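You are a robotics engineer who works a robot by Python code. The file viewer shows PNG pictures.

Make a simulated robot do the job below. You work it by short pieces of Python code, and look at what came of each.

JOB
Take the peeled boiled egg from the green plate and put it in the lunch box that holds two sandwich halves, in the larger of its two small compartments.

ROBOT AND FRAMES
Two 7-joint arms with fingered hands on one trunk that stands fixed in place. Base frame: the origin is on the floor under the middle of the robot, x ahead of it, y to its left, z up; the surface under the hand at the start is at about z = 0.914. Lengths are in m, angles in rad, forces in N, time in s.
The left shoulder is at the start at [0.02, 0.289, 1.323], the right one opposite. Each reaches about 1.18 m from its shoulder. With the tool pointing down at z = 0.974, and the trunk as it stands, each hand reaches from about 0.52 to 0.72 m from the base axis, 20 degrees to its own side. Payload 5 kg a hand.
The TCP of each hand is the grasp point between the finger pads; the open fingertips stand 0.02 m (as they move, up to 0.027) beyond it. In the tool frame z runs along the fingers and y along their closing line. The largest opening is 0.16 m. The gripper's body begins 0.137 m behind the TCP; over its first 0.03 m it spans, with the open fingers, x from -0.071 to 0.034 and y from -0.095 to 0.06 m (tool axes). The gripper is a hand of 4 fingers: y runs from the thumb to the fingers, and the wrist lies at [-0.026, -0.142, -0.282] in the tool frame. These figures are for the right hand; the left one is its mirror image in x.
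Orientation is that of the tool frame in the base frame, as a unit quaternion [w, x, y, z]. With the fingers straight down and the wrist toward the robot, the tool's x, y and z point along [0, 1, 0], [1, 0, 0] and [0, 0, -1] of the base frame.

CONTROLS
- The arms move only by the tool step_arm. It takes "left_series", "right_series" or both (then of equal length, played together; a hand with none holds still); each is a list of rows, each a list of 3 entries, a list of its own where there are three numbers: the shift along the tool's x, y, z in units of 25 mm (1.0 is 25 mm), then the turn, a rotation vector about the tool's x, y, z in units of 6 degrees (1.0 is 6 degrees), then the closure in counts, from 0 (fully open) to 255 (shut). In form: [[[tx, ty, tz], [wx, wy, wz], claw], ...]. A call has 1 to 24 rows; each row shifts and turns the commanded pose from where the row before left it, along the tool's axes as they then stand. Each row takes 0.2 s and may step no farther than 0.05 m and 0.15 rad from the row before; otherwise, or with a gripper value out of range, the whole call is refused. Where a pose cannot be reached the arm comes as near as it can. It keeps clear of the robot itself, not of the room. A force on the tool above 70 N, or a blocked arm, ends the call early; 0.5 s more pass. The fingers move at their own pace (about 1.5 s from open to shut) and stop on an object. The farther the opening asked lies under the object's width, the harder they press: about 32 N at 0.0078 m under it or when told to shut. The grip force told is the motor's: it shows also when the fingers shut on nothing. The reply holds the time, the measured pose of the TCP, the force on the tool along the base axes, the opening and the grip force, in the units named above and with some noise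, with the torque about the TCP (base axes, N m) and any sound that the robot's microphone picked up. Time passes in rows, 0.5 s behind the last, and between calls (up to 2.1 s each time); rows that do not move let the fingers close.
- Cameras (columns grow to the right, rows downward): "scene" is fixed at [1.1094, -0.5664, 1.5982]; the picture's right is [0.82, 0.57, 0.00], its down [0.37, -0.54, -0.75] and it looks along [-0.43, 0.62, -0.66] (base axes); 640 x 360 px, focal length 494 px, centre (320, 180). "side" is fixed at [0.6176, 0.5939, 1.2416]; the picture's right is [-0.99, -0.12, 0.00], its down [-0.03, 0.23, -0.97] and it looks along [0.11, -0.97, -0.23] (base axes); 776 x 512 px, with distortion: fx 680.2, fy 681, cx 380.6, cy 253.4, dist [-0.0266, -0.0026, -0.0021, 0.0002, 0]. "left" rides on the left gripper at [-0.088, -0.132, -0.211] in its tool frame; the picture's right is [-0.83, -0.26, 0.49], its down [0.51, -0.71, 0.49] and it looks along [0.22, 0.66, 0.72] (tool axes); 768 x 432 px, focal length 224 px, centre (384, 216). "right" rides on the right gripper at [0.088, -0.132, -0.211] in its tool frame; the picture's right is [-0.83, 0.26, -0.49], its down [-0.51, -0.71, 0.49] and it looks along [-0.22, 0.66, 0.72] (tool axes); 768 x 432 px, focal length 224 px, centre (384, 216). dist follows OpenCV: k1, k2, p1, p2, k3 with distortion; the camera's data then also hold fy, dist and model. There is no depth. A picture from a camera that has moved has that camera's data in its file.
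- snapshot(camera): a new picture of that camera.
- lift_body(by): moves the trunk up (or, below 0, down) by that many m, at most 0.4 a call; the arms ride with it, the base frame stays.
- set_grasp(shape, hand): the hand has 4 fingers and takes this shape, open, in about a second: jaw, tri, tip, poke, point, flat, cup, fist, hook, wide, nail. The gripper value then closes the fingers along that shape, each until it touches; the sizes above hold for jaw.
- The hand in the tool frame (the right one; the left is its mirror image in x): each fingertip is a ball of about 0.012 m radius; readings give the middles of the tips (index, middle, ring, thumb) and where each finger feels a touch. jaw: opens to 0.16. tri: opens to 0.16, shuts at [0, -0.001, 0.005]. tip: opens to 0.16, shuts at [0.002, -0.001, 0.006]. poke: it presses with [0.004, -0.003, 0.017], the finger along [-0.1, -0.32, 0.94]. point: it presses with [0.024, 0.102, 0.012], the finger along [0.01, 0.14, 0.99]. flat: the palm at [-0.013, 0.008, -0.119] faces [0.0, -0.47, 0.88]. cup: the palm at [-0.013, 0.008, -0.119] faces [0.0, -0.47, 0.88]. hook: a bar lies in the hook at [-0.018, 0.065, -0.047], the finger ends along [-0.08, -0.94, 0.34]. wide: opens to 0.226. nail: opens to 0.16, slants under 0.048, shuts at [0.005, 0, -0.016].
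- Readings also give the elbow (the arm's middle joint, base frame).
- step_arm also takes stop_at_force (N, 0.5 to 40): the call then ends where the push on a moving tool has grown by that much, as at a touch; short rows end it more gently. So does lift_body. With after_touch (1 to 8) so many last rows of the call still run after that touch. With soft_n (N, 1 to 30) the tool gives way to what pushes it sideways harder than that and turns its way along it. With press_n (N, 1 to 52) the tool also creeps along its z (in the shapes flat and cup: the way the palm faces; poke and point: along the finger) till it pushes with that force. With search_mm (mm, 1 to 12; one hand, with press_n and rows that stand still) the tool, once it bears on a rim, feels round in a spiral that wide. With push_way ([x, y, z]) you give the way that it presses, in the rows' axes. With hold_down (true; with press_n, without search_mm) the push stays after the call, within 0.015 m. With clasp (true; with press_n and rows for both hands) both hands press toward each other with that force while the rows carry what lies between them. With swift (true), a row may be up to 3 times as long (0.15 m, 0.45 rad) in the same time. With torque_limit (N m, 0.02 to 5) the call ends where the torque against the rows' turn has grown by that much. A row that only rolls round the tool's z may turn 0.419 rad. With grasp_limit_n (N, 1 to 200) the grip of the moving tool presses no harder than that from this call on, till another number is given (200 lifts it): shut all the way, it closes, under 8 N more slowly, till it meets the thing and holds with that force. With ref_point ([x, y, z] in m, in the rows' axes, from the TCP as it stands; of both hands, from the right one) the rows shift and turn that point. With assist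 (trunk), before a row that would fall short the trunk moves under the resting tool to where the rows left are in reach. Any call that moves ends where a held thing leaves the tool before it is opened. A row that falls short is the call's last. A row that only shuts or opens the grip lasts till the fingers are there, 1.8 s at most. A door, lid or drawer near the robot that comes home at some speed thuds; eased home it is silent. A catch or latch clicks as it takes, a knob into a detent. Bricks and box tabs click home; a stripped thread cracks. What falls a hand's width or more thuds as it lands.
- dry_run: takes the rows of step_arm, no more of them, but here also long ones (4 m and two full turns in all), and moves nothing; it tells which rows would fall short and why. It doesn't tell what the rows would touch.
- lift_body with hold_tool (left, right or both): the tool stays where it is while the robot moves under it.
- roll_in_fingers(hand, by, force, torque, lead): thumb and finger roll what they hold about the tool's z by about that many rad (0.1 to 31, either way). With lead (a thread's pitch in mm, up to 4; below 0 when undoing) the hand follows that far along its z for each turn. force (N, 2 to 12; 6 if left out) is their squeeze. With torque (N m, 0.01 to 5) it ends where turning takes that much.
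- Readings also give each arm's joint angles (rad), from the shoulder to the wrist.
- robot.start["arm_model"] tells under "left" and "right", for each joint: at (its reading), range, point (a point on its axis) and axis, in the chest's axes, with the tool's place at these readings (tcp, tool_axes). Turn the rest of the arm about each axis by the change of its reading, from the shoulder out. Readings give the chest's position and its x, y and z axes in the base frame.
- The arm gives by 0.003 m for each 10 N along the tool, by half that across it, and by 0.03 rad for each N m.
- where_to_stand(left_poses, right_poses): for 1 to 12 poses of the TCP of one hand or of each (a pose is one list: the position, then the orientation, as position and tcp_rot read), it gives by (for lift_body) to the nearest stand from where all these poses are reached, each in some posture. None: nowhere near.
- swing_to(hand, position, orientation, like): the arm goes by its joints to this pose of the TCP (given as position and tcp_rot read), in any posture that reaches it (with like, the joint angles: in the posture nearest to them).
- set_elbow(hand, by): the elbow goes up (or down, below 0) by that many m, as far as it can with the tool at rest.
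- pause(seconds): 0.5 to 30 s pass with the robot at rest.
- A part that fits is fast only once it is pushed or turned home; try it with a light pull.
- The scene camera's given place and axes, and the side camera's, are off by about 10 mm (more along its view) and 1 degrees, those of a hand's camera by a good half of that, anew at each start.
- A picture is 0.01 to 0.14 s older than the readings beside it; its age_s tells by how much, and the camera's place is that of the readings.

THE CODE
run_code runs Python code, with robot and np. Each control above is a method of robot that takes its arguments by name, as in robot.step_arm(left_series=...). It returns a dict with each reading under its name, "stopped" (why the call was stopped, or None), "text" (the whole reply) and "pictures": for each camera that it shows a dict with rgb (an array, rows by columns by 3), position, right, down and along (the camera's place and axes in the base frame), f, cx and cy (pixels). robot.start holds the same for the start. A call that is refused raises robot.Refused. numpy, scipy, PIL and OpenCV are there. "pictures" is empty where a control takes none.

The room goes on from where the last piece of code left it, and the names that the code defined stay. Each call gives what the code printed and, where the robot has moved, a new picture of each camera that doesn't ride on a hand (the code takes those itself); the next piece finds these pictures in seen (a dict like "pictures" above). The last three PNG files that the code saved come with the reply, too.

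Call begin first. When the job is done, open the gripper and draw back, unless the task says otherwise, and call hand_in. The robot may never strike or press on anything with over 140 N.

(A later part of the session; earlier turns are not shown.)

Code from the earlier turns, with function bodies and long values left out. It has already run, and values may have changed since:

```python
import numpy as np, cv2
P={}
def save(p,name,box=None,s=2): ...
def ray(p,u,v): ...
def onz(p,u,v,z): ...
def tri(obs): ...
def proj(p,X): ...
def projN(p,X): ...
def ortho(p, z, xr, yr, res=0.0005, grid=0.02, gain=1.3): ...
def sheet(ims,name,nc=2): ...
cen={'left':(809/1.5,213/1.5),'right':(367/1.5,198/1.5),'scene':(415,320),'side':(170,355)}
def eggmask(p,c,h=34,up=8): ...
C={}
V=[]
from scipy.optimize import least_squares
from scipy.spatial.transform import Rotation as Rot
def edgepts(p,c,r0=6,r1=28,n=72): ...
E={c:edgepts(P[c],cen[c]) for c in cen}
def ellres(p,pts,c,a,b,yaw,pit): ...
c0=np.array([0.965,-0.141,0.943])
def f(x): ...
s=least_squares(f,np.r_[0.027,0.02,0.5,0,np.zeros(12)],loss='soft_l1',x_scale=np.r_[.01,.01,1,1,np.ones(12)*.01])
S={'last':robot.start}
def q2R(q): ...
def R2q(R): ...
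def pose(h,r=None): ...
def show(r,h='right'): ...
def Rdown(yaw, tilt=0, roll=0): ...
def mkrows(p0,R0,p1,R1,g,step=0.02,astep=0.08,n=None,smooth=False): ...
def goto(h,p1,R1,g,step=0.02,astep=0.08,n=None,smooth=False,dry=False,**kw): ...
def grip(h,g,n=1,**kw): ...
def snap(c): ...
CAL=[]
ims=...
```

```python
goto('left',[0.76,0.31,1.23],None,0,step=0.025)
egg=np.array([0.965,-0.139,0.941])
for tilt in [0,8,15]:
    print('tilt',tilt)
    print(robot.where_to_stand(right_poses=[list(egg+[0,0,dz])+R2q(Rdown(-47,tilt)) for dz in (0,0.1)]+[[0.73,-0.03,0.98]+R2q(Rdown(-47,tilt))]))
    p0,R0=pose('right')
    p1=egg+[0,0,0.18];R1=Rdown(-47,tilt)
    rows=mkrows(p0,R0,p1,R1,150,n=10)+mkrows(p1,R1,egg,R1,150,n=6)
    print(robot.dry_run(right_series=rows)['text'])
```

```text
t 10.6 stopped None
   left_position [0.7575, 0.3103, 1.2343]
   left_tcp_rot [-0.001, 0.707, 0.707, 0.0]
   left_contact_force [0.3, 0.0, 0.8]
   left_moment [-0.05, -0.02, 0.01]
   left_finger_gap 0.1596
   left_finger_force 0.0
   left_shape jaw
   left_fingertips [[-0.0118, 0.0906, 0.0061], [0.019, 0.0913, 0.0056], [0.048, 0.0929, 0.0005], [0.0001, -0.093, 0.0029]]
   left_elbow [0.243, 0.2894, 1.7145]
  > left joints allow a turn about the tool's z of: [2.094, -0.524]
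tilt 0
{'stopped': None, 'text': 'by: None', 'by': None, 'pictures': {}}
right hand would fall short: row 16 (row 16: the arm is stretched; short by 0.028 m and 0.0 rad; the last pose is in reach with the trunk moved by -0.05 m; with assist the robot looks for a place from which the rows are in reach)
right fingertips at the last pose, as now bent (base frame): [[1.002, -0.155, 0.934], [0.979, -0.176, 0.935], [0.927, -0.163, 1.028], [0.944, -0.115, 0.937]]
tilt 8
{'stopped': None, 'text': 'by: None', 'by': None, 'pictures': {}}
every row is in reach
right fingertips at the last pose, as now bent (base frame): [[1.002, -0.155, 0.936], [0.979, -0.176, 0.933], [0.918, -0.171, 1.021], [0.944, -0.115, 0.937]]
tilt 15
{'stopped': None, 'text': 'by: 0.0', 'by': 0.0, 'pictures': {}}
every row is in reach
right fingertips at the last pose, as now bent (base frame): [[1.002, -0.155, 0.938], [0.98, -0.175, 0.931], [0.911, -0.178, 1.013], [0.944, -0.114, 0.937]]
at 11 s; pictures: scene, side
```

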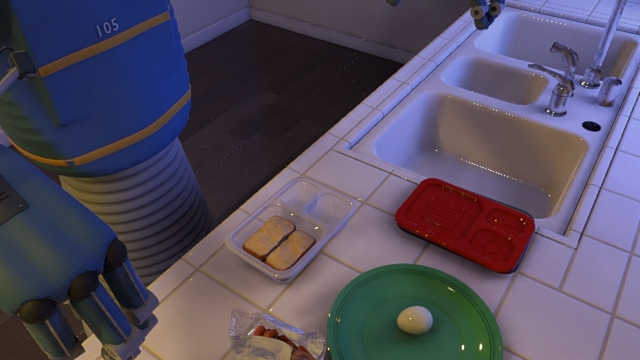

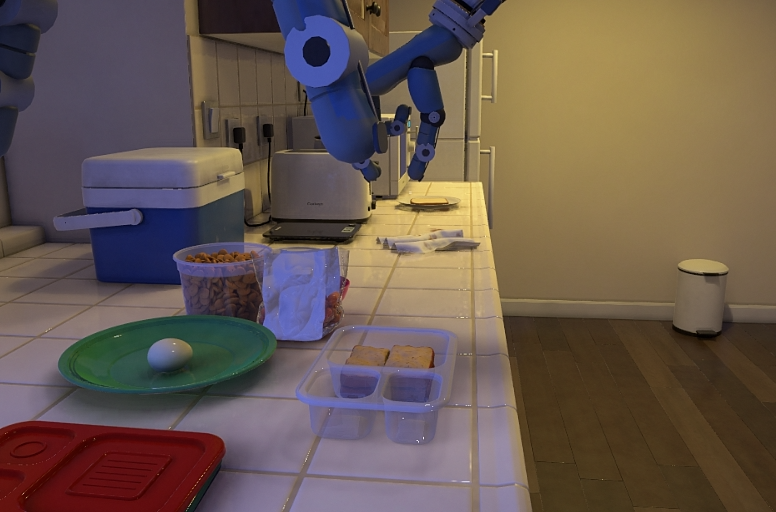

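```python
VIEWS=[]
def look(tag):
    r=robot.snapshot(camera='right'); S['last']=r if 'right_position' in r else S['last']
    d=dict(tag=tag,r=S['last'],right=r['pictures']['right'],side=snap('side'),scene=snap('scene'),left=snap('left'));VIEWS.append(d);return d
goto('right',[0.80,-0.20,1.13],Rdown(-25,5),150,step=0.025)
robot.pause(seconds=0.5);a=look('mid')
goto('right',[0.955,-0.148,1.06],Rdown(-47,12),150,step=0.02)
robot.pause(seconds=0.5);b=look('hover')
save(a['right'],'a.png',s=1.5);save(b['right'],'b.png',s=1.5);save(b['left'],'c.png',s=1.5)
```

```text
t 14.1 stopped None
   right_position [0.8026, -0.2005, 1.128]
   right_tcp_rot [-0.022, 0.842, 0.537, 0.038]
   right_contact_force [0.9, 0.3, 0.2]
   right_moment [-0.01, 0.01, 0.01]
   right_finger_gap 0.0645
   right_finger_force 0.0
   right_shape tri
   right_fingertips [[0.015, 0.0446, 0.0067], [-0.016, 0.0451, 0.0055], [-0.0451, -0.011, -0.0867], [0.0001, -0.0467, 0.0049]]
   right_elbow [0.2993, -0.1285, 1.638]
  > right joints allow a turn about the tool's z of: [0.0, -2.443]
t 16.9 stopped None
   right_position [0.9543, -0.1492, 1.0619]
   right_tcp_rot [-0.038, 0.927, 0.362, 0.096]
   right_contact_force [-0.4, -0.1, -0.6]
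   right_moment [0.0, -0.02, 0.03]
   right_finger_gap 0.0645
   right_finger_force 0.2
   right_shape tri
   right_fingertips [[0.015, 0.0446, 0.0067], [-0.016, 0.0451, 0.0055], [-0.0451, -0.011, -0.0867], [0.0001, -0.0467, 0.0049]]
   right_elbow [0.4027, -0.1283, 1.4978]
  > right joints allow a turn about the tool's z of: [0.349, -1.92]
at 17 s; pictures: scene, side, a.png, b.png, c.png
```

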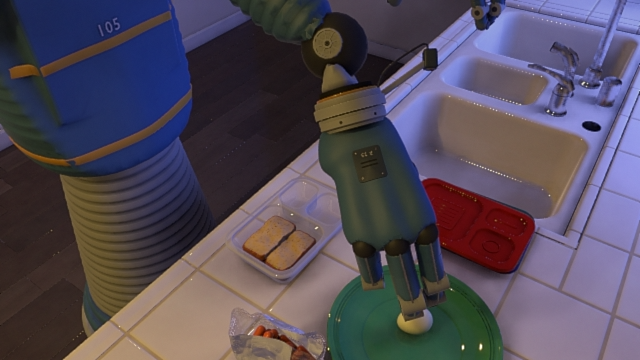

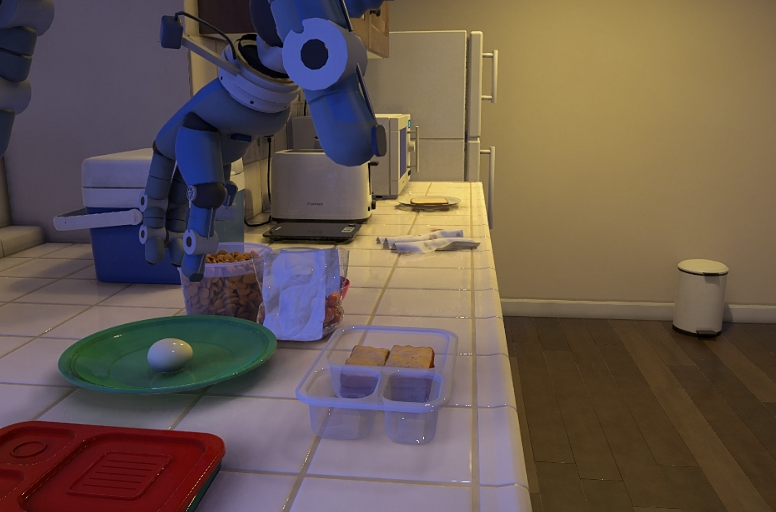

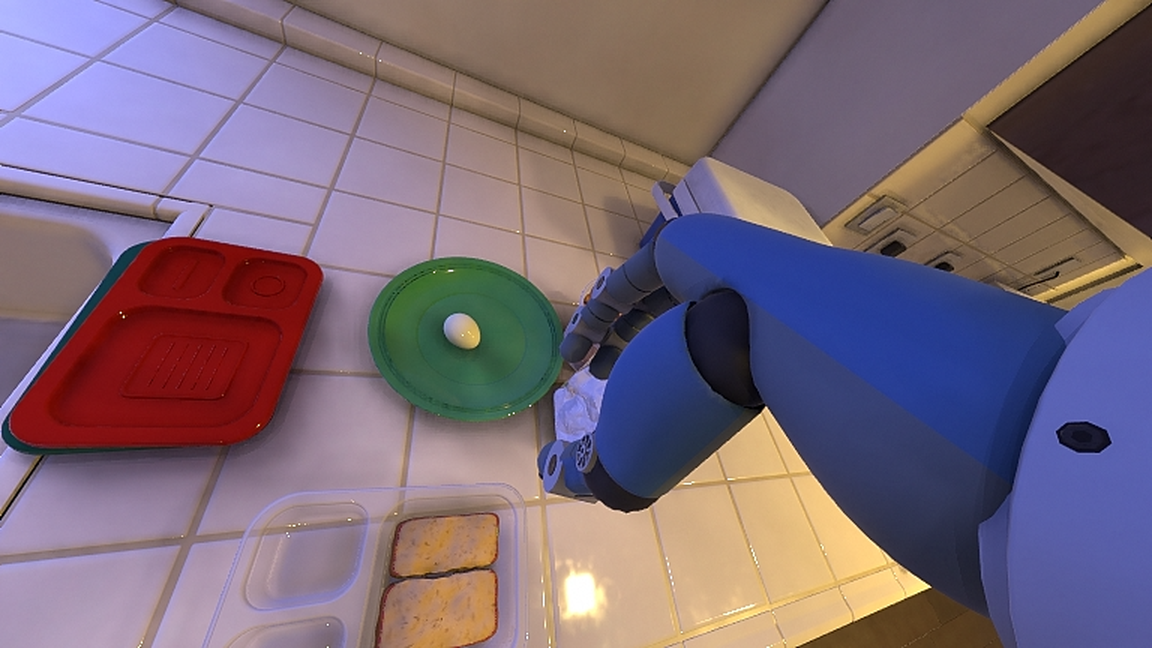

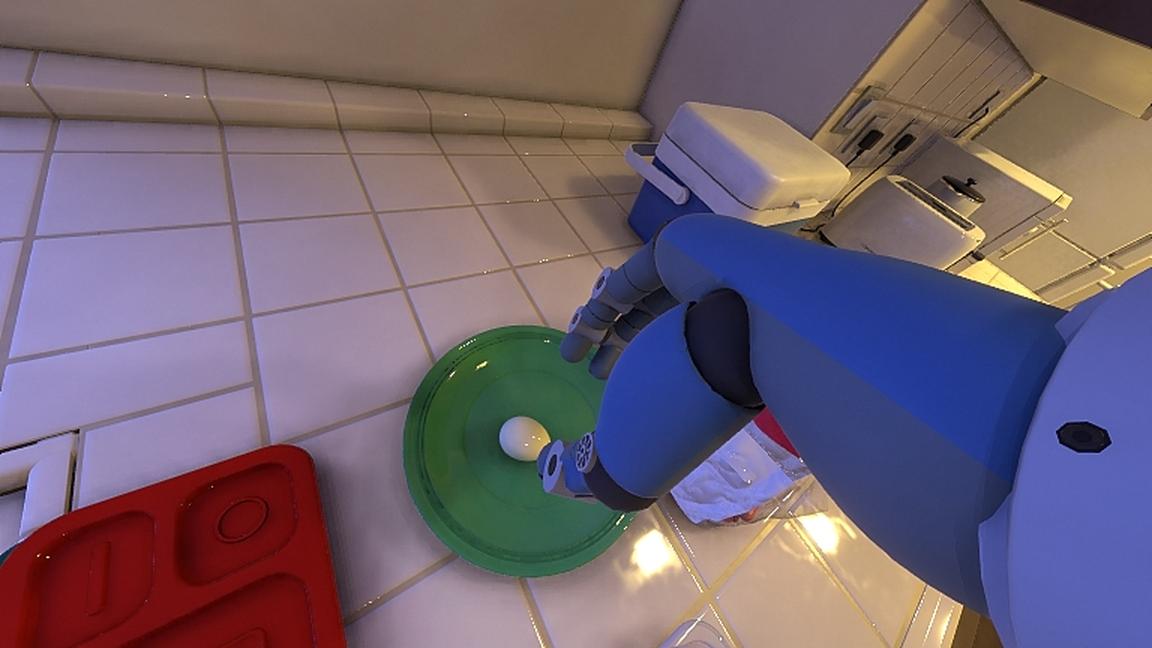

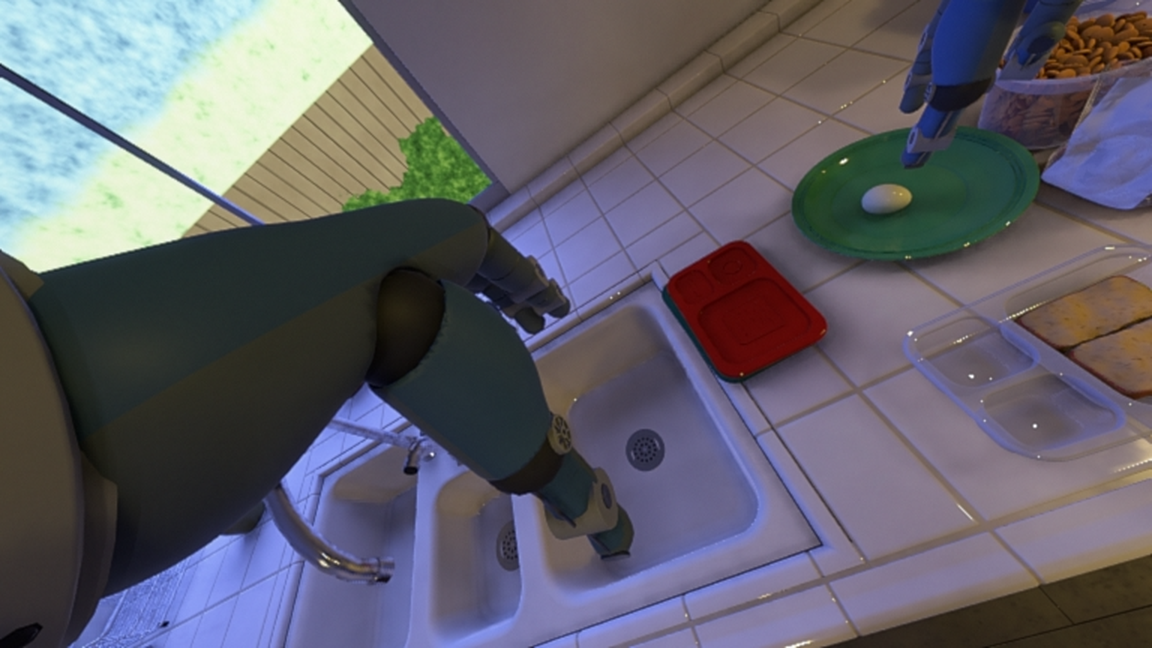

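```python
ALL=[('right',P['right']),('right',a['right']),('right',b['right']),('left',P['left']),('left',b['left']),('scene',P['scene']),('side',b['side'])]
def corr(p,x):
    B=np.array([p['right'],p['down'],p['along']]).T
    B2=B@Rot.from_rotvec(x[3:6]).as_matrix()
    q=dict(p);q['position']=np.array(p['position'])+B@x[:3];q['right'],q['down'],q['along']=B2.T
    return q
ims=[ortho(p,0.914,(0.55,1.40),(-0.5,0.25),res=0.0015,grid=0.1) for c,p in ALL]
ims.append(ims[0]*0)
sheet(ims,'o.png',4)
for c,p in ALL: print(c,proj(p,egg))
```

```text
right [245.8167 132.6124]
right [310.8648 221.6858]
right [354.5702 293.0754]
left [536.9194 146.2976]
left [586.243  137.1383]
scene [401.2306 317.4513]
side [165.5032 346.9807]
at 17 s; pictures: o.png
```

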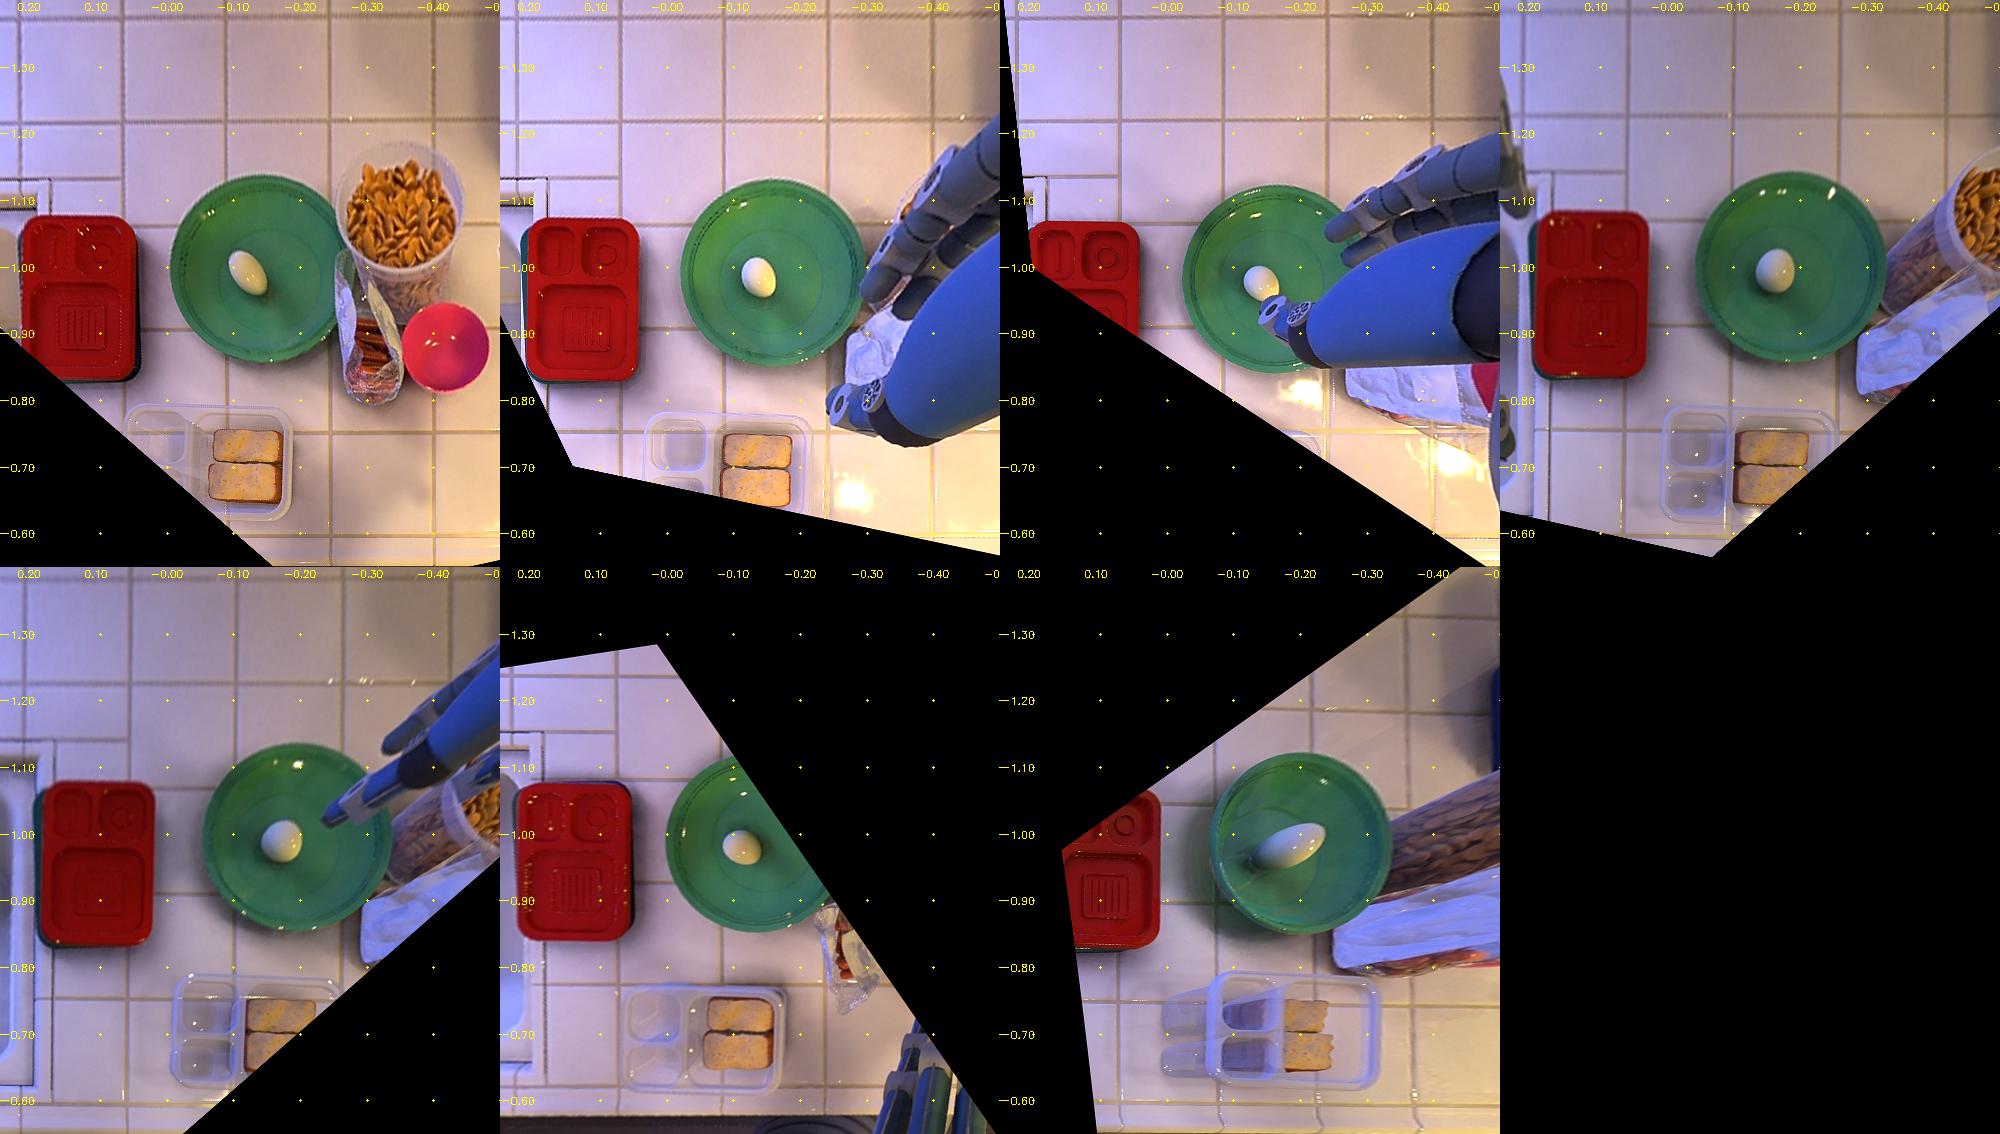

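```python
CN=['right','left','scene','side']
X=np.zeros(24); G=np.array([0.753,-0.089,0.155,0.155,0.0,0.914])
def gridpt(G,i,j):
    u=i*G[2];v=j*G[3];c,s_=np.cos(G[4]),np.sin(G[4])
    return np.stack([G[0]+c*u-s_*v,G[1]+s_*u+c*v,np.zeros_like(u+v)+G[5]],-1)
def detect(p,q,G,w):
    img=np.asarray(p['rgb']).astype(np.float32)
    ch=np.log(img[...,2]+8)
    out=[]
    offs=np.arange(-w,w+1e-9,0.0005)
    for kind in 'xy':
        for k in (range(-1,5) if kind=='x' else range(-3,2)):
            for t in (np.arange(-3,1.5,0.125)+0.0625 if kind=='x' else np.arange(-1,4,0.125)+0.0625):
                if abs(t-round(t))<0.15: continue
                al=np.linspace(-0.05,0.05,7)
                O,A=np.meshgrid(offs/0.155,al)
                Pw=gridpt(G,k+O,t+A) if kind=='x' else gridpt(G,t+A,k+O)
                if ((Pw-q['position'])@q['along']).min()<0.05: continue
                u,v=projN(q,Pw)
                if u.min()<2 or v.min()<2 or u.max()>img.shape[1]-2 or v.max()>img.shape[0]-2: continue
                if np.hypot(u[3,-1]-u[3,0],v[3,-1]-v[3,0])/(2*w)<200: continue
                pr=cv2.remap(ch,(u-0.5).astype(np.float32),(v-0.5).astype(np.float32),cv2.INTER_LINEAR).mean(0)
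                if abs(pr[:3].mean()-pr[-3:].mean())>0.12 or pr[:3].mean()<np.log(60): continue
                base=np.linspace(pr[:3].mean(),pr[-3:].mean(),len(pr));d=base-pr
                i=np.argmax(d)
                if d[i]<0.12 or d.min()<-0.1: continue
                m=d>d[i]*0.5
                if m.sum()>20 or np.ptp(np.where(m)[0])+1!=m.sum(): continue
                o=(offs[m]*d[m]).sum()/d[m].sum()/0.155
                pw=gridpt(G,np.array(k+o),np.array(t)) if kind=='x' else gridpt(G,np.array(t),np.array(k+o))
                out.append((kind=='x',k,*proj(q,pw)))
    return np.array(out,float)
def raysN(p,uv):
    if 'dist' in p:
        K=np.array([[p['f'],0,p['cx']],[0,p['fy'],p['cy']],[0,0,1]])
        xy=cv2.undistortPoints(uv[None].astype(float).copy(),K,np.array(p['dist']))[:,:,:].reshape(-1,2)
    else: xy=(uv-[p['cx'],p['cy']])/p['f']
    return p['along']+xy[:,:1]*p['right']+xy[:,1:]*p['down']
def cam(c,p,X_=None):
    X_=X if X_ is None else X_; i=CN.index(c); return corr(p,X_[6*i:6*i+6])
cens=[cen['right'],(308,220),(349,292),cen['left'],(591,133),cen['scene'],cen['side']]
EP=[edgepts(p,c_) for (c,p),c_ in zip(ALL,cens)]
EP[2]=EP[2][(EP[2][:,0]<356)|(EP[2][:,1]<289)]
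EG=np.r_[egg,0.027,0.0205,0.75,0.0]
def ellresN(p,pts,e):
    c=e[:3];a_,b_,yaw,pit=e[3:]
    ax=np.array([np.cos(yaw)*np.cos(pit),np.sin(yaw)*np.cos(pit),np.sin(pit)])
    Sm=np.eye(3)/b_+np.outer(ax,ax)*(1/a_-1/b_)
    d=raysN(p,pts)@Sm;d/=np.linalg.norm(d,axis=1)[:,None];o=Sm@(p['position']-c)
    return (np.linalg.norm(o-d*(d@o)[:,None],axis=1)-1)*b_
def F(z,ret=False):
    X_,G_,e=z[:24],z[24:30],z[30:37];r=[]
    for n,((c,p),D) in enumerate(zip(ALL,DET)):
        q=corr(cam(c,p,X_),z[37+6*n:43+6*n]);d=raysN(q,D[:,2:]);W=q['position']+d*((G_[5]-q['position'][2])/d[:,2])[:,None]
        c_,s_=np.cos(G_[4]),np.sin(G_[4]);dx=W[:,0]-G_[0];dy=W[:,1]-G_[1]
        r.append(np.where(D[:,0]>0,c_*dx+s_*dy-D[:,1]*G_[2],-s_*dx+c_*dy-D[:,1]*G_[3])/0.001)
        r.append(ellresN(q,EP[n],e)/0.001)
    if ret: return r
    pr=np.r_[[.005]*3,[.01]*3,[.005]*3,[.01]*3,[.01,.01,.02],[.02]*3,[.01,.01,.02],[.02]*3]
    r+=[X_/pr,[(G_[5]-0.914)/0.002],z[37:]/np.tile([.0005]*3+[.001]*3,len(ALL))]
    return np.concatenate(r)
Z=np.r_[X,G,EG,np.zeros(6*len(ALL))]
for it,w in enumerate([0.03,0.014,0.011]):
    DET=[detect(p,cam(c,p),G,w) for c,p in ALL]
    s=least_squares(F,Z,loss='soft_l1',x_scale=0.01,max_nfev=40);Z=s.x;X=Z[:24];G=Z[24:30];EG=Z[30:37]
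    print([len(d) for d in DET],[round(float(np.median(np.abs(r))),2) for r in F(Z,True)])
print(X.reshape(4,6));print(G);print(EG,np.degrees(EG[5:]))
print(Z[37:].reshape(-1,6))
# check against fingertips
def overlay(c,p,r,box,s,extra=[]):
    q=cam(c,p);im=cv2.resize(np.asarray(p['rgb']).astype(np.uint8)[box[1]:box[3],box[0]:box[2]],None,fx=s,fy=s,interpolation=cv2.INTER_CUBIC)
    im=np.clip(im*1.4,0,255).astype(np.uint8)
    p0,R0=pose('right',r)
    for i in (0,1,3):
        W=p0+R0@r['right_fingertips'][i];uv=(proj(q,W)-box[:2])*s
        rad=0.012*q['f']/((W-q['position'])@q['along'])*s
        cv2.circle(im,tuple(int(round(t)) for t in uv),int(rad),(255,0,0),1)
    for W in extra:
        uv=(proj(q,W)-box[:2])*s;cv2.circle(im,tuple(int(round(t)) for t in uv),2,(255,255,0),-1)
    return im
def around(c,p,W,h):
    u,v=proj(cam(c,p),W);H,Wd=p['rgb'].shape[:2];u=int(np.clip(u,h,Wd-h));v=int(np.clip(v,h,H-h));return np.array([u-h,v-h,u+h,v+h])
def four(d,W,name,extra=[],hs=dict(right=75,left=60,scene=60,side=100)):
    sheet([overlay(c,d[c],d['r'],around(c,d[c],W,hs[c]),300/hs[c],extra) for c in CN],name)
four(b,[0.96,-0.145,1.02],'f.png',[EG[:3]])
```

```text
[86, 91, 82, 91, 93, 30, 41] [0.23, 0.26, 0.24, 0.36, 0.24, 0.31, 0.21, 0.35, 0.22, 0.36, 0.24, 0.33, 0.22, 0.43]
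[114, 107, 103, 107, 105, 44, 97] [0.25, 0.29, 0.25, 0.34, 0.26, 0.31, 0.2, 0.35, 0.23, 0.36, 0.19, 0.32, 0.28, 0.34]
[124, 114, 111, 113, 111, 52, 106] [0.23, 0.29, 0.24, 0.35, 0.27, 0.33, 0.21, 0.35, 0.22, 0.35, 0.26, 0.33, 0.31, 0.34]
[[ 0.0037 -0.0048  0.0012 -0.0035 -0.0055  0.0028]
 [ 0.0009  0.0027  0.0053 -0.0038 -0.0127 -0.0014]
 [-0.0026 -0.0071 -0.0092 -0.0007 -0.0145  0.0085]
 [ 0.0014 -0.0013 -0.0175  0.0099 -0.0094  0.0056]]
[ 0.7566 -0.0852  0.156   0.1564 -0.0014  0.9141]
[ 0.9716 -0.1353  0.9409  0.0273  0.0207  0.7479  0.0329] [42.8505  1.8848]
[[-0.0002  0.     -0.      0.0003  0.      0.0009]
 [ 0.0003 -0.0001  0.0003  0.0002  0.0003 -0.0003]
 [-0.      0.     -0.0002 -0.0006 -0.0004 -0.0004]
 [ 0.0001 -0.0001 -0.0007 -0.0004  0.0006 -0.0008]
 [-0.0001  0.0001  0.0009  0.0003 -0.0007  0.0008]
 [-0.     -0.     -0.     -0.     -0.      0.    ]
 [ 0.     -0.     -0.      0.     -0.      0.    ]]
at 17 s; pictures: f.png
```

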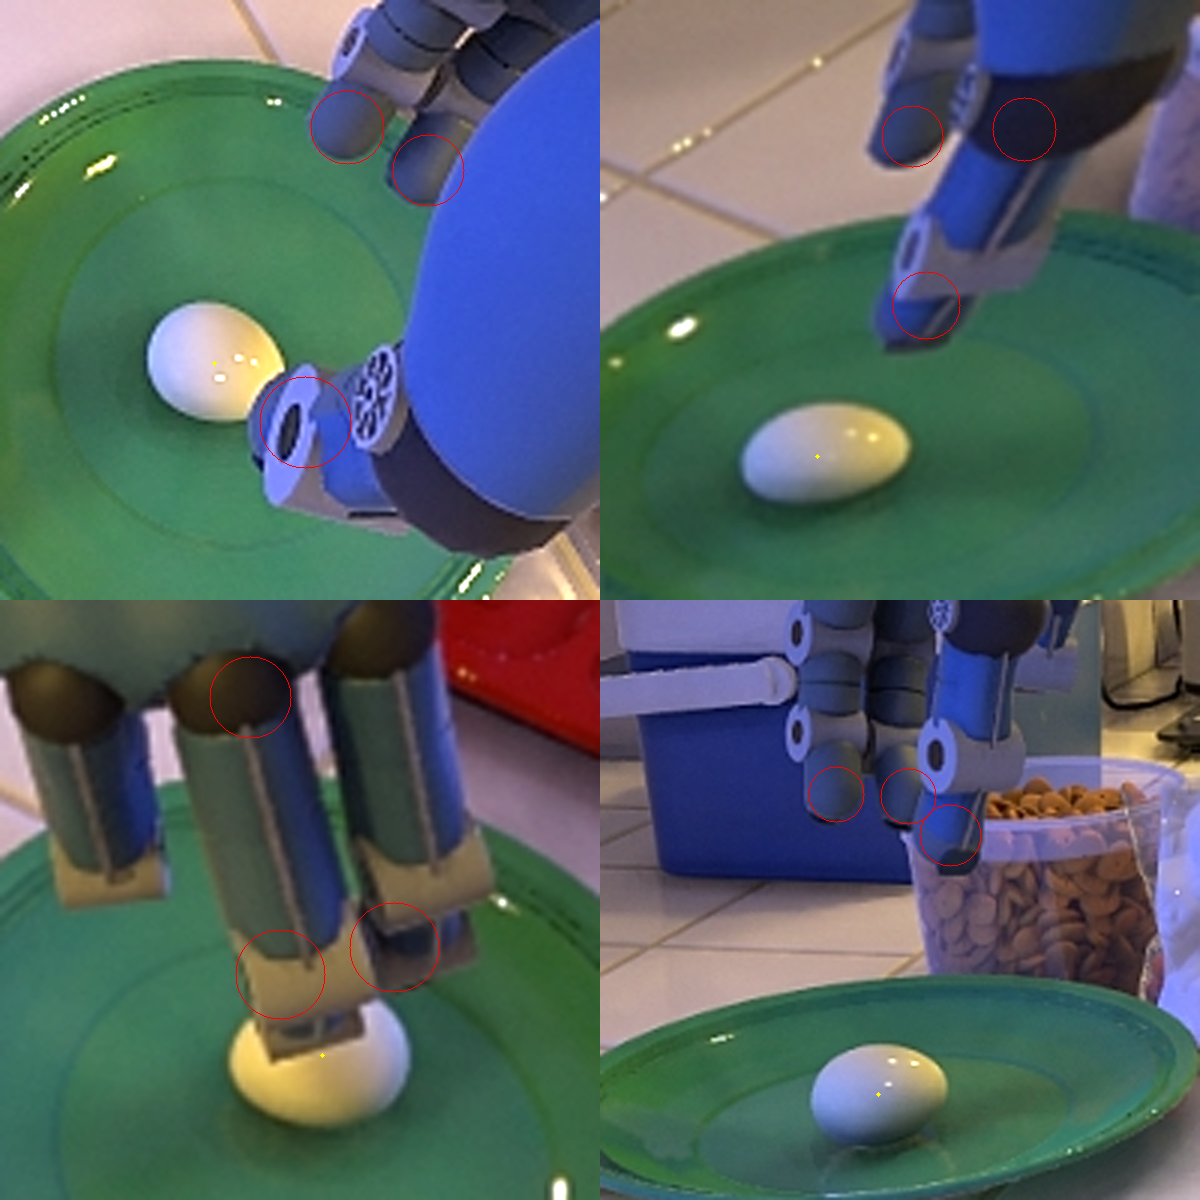

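```python
egg=np.array([0.971,-0.1355,0.941])
Rg=Rdown(-47,10)
pg=egg+[0,0,0.002]-Rg@np.array([0,0.0005,0.0053])
print(pg)
goto('right',pg+[0,0,0.04],Rg,145,n=8,smooth=True)
show(robot.pause(seconds=0.5));d=look('pre')
four(d,egg+[0,0,0.02],'f.png',[egg])
sheet([ortho(cam(c,p),0.968,(0.60,0.80),(-0.12,0.06),res=0.0004) for c,p in [ALL[0],ALL[1],ALL[3],ALL[4],ALL[5],ALL[6]]],'o1.png',3)
```

```text
[ 0.97   -0.1358  0.9482]
t 19.5 stopped None
   right_position [0.9713, -0.1352, 0.9884]
   right_tcp_rot [-0.033, 0.927, 0.364, 0.08]
   right_contact_force [-0.1, -0.1, 0.1]
   right_moment [0.01, 0.02, -0.01]
   right_finger_gap 0.0689
   right_finger_force 0.1
   right_shape tri
   right_fingertips [[0.0154, 0.0477, 0.0068], [-0.0154, 0.0466, 0.0062], [-0.0451, -0.011, -0.0867], [0.0006, -0.0482, 0.0042]]
   right_elbow [0.4343, -0.1455, 1.4304]
  > right joints allow a turn about the tool's z of: [0.175, -1.745]
t 20.0 stopped None
   right_position [0.9714, -0.1351, 0.9881]
   right_tcp_rot [-0.033, 0.927, 0.364, 0.08]
   right_contact_force [0.1, 0.7, 0.9]
   right_mean force [0.19, -0.01, 0.26]
   right_moment [0.0, 0.01, -0.01]
   right_finger_gap 0.0689
   right_finger_force 0.0
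   right_shape tri
   right_fingertips [[0.0154, 0.0477, 0.0068], [-0.0154, 0.0466, 0.0062], [-0.0451, -0.011, -0.0867], [0.0006, -0.0482, 0.0042]]
   right_elbow [0.4333, -0.1482, 1.4298]
at 20 s; pictures: scene, side, f.png, o1.png
```

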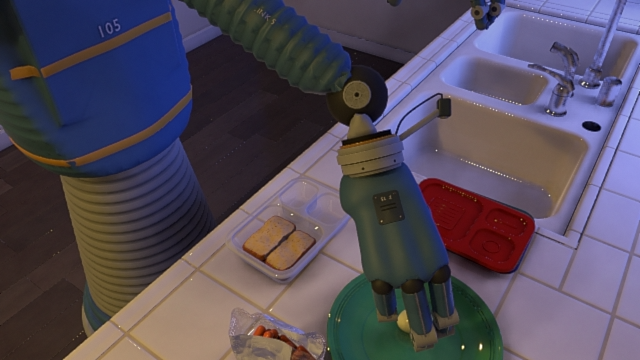

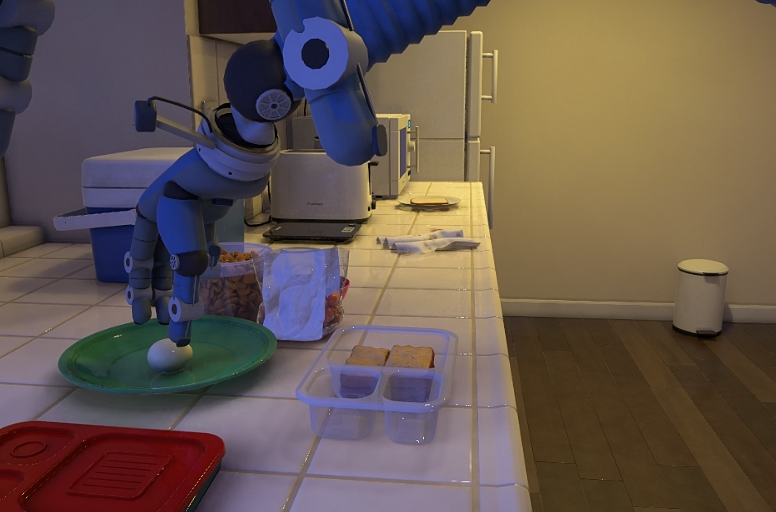

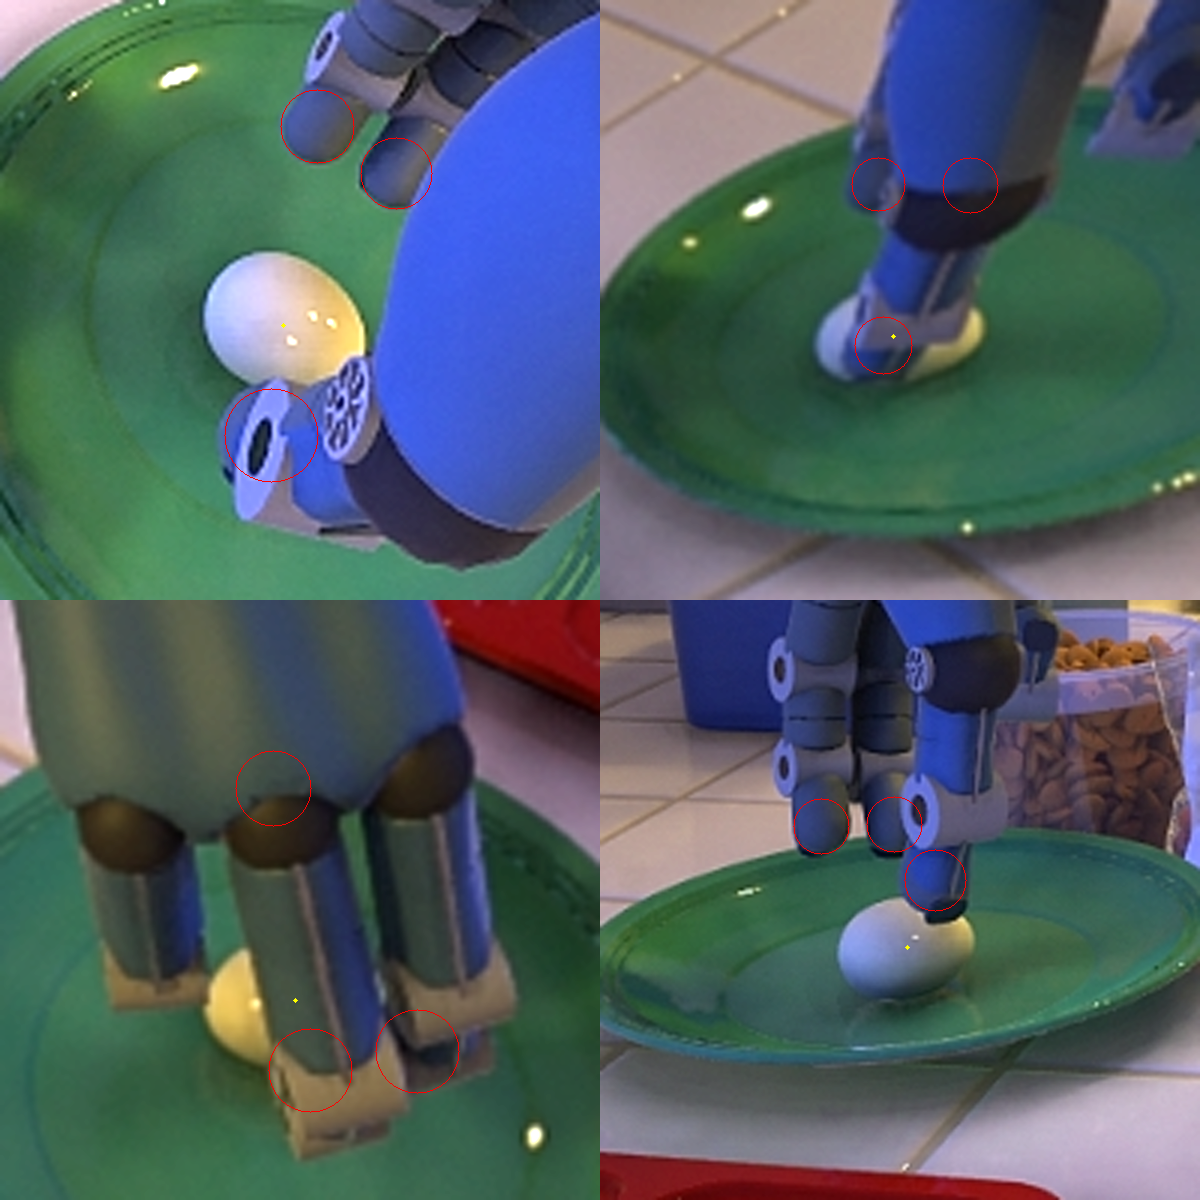

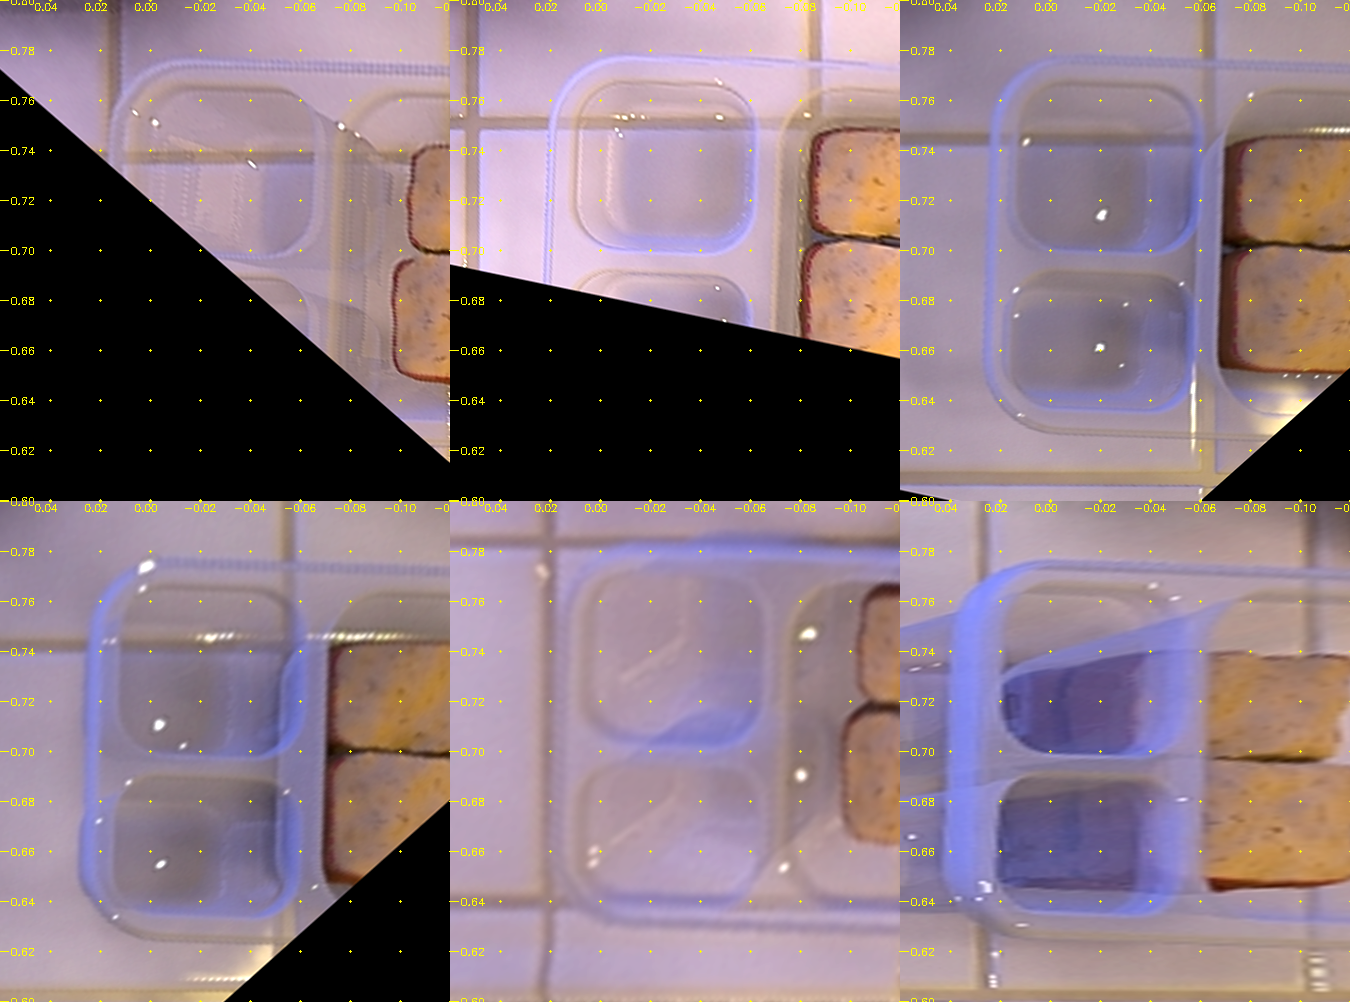

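```python
r=goto('right',pg,Rg,145,n=8,stop_at_force=3)
r=grip('right',172,n=2)
d=look('at');four(d,egg+[0,0,0.01],'f.png',[egg],hs=dict(right=60,left=50,scene=50,side=60))
```

```text
t 22.2 stopped None
   right_position [0.97, -0.1357, 0.9474]
   right_tcp_rot [-0.033, 0.927, 0.364, 0.08]
   right_contact_force [0.0, 0.5, -0.4]
   right_moment [-0.04, 0.01, -0.01]
   right_finger_gap 0.0689
   right_finger_force 0.1
   right_shape tri
   right_fingertips [[0.0154, 0.0477, 0.0068], [-0.0154, 0.0466, 0.0062], [-0.0451, -0.011, -0.0867], [0.0006, -0.0482, 0.0042]]
   right_elbow [0.4362, -0.1447, 1.4051]
  > right joints allow a turn about the tool's z of: [0.175, -1.745]
t 23.7 stopped None
   right_position [0.97, -0.1356, 0.9473]
   right_tcp_rot [-0.033, 0.927, 0.364, 0.08]
   right_contact_force [0.6, 0.1, 0.0]
   right_mean force [-0.17, 0.09, -0.07]
   right_moment [0.0, -0.02, 0.02]
   right_finger_gap 0.0525
   right_finger_force 0.0
   right_shape tri
   right_fingertips [[0.015, 0.0378, 0.0059], [-0.0166, 0.0384, 0.0058], [-0.0451, -0.011, -0.0867], [0.0002, -0.0403, 0.0047]]
   right_elbow [0.4407, -0.1457, 1.4068]
  > right joints allow a turn about the tool's z of: [0.175, -1.745]
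at 24 s; pictures: scene, side, f.png
```

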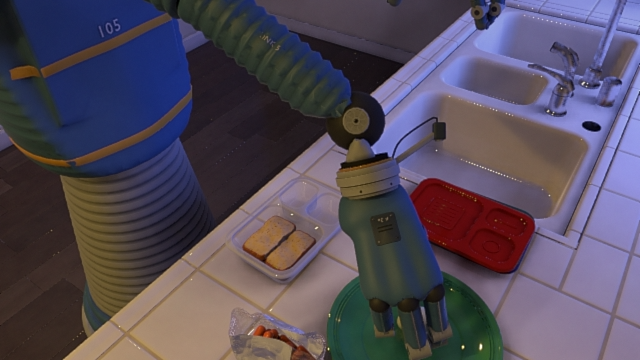

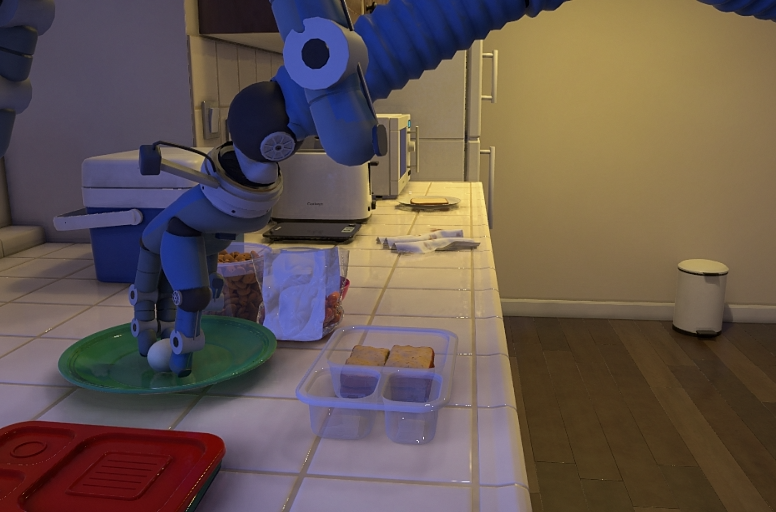

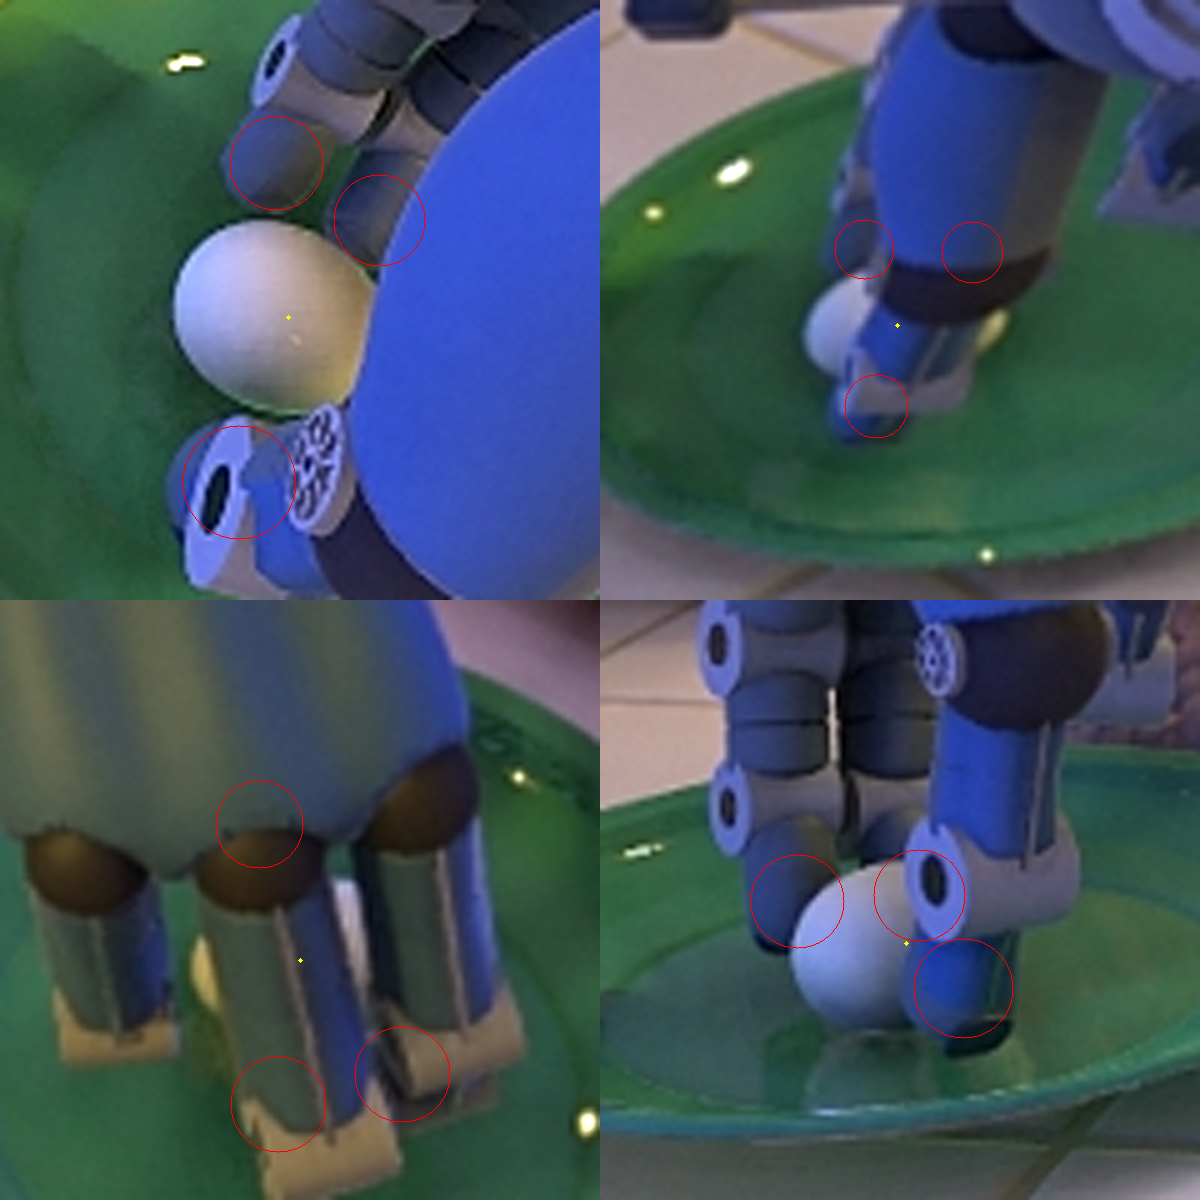

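```python
r=grip('right',255,n=4,grasp_limit_n=3)
show(robot.pause(seconds=1.0))
gap=S['last']['right_finger_gap']
if 0.028<gap<0.046:
    p0,R0=pose('right')
    r=goto('right',p0+[0,0,0.015],None,255,n=5,smooth=True)
    show(robot.pause(seconds=1.5))
d=look('held');four(d,egg+[0,0,0.02],'f.png',[pose('right')[0]+pose('right')[1]@Rg.T@(egg-np.array([0.97,-0.1356,0.9473]))],hs=dict(right=60,left=50,scene=50,side=60))
```

```text
t 25.7 stopped None
   right_position [0.97, -0.1356, 0.9478]
   right_tcp_rot [-0.033, 0.927, 0.364, 0.081]
   right_contact_force [-0.1, -0.3, 2.1]
   right_mean force [-0.11, -0.19, 0.59]
   right_moment [0.02, 0.03, 0.03]
   right_finger_gap 0.0194
   right_finger_force 3.1
   right_shape tri
   right_fingertips [[0.0156, 0.0195, 0.0071], [-0.0144, 0.0189, 0.0071], [-0.0451, -0.011, -0.0867], [0.0003, -0.033, 0.0047]]
   right_elbow [0.4368, -0.1442, 1.4032]
  > right joints allow a turn about the tool's z of: [0.175, -1.745]
t 26.7 stopped None
   right_position [0.9699, -0.1355, 0.9477]
   right_tcp_rot [-0.033, 0.927, 0.364, 0.08]
   right_contact_force [-0.2, 0.3, 1.7]
   right_mean force [-0.3, -0.11, 1.52]
   right_moment [-0.01, 0.0, 0.0]
   right_finger_gap 0.0202
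   right_finger_force 3.3
   right_shape tri
   right_fingertips [[0.015, 0.0204, 0.007], [-0.0154, 0.0211, 0.0071], [-0.046, -0.0098, -0.0948], [0.0, -0.0301, 0.0048]]
   right_elbow [0.4368, -0.1442, 1.4032]
at 27 s; pictures: scene, side, f.png
```

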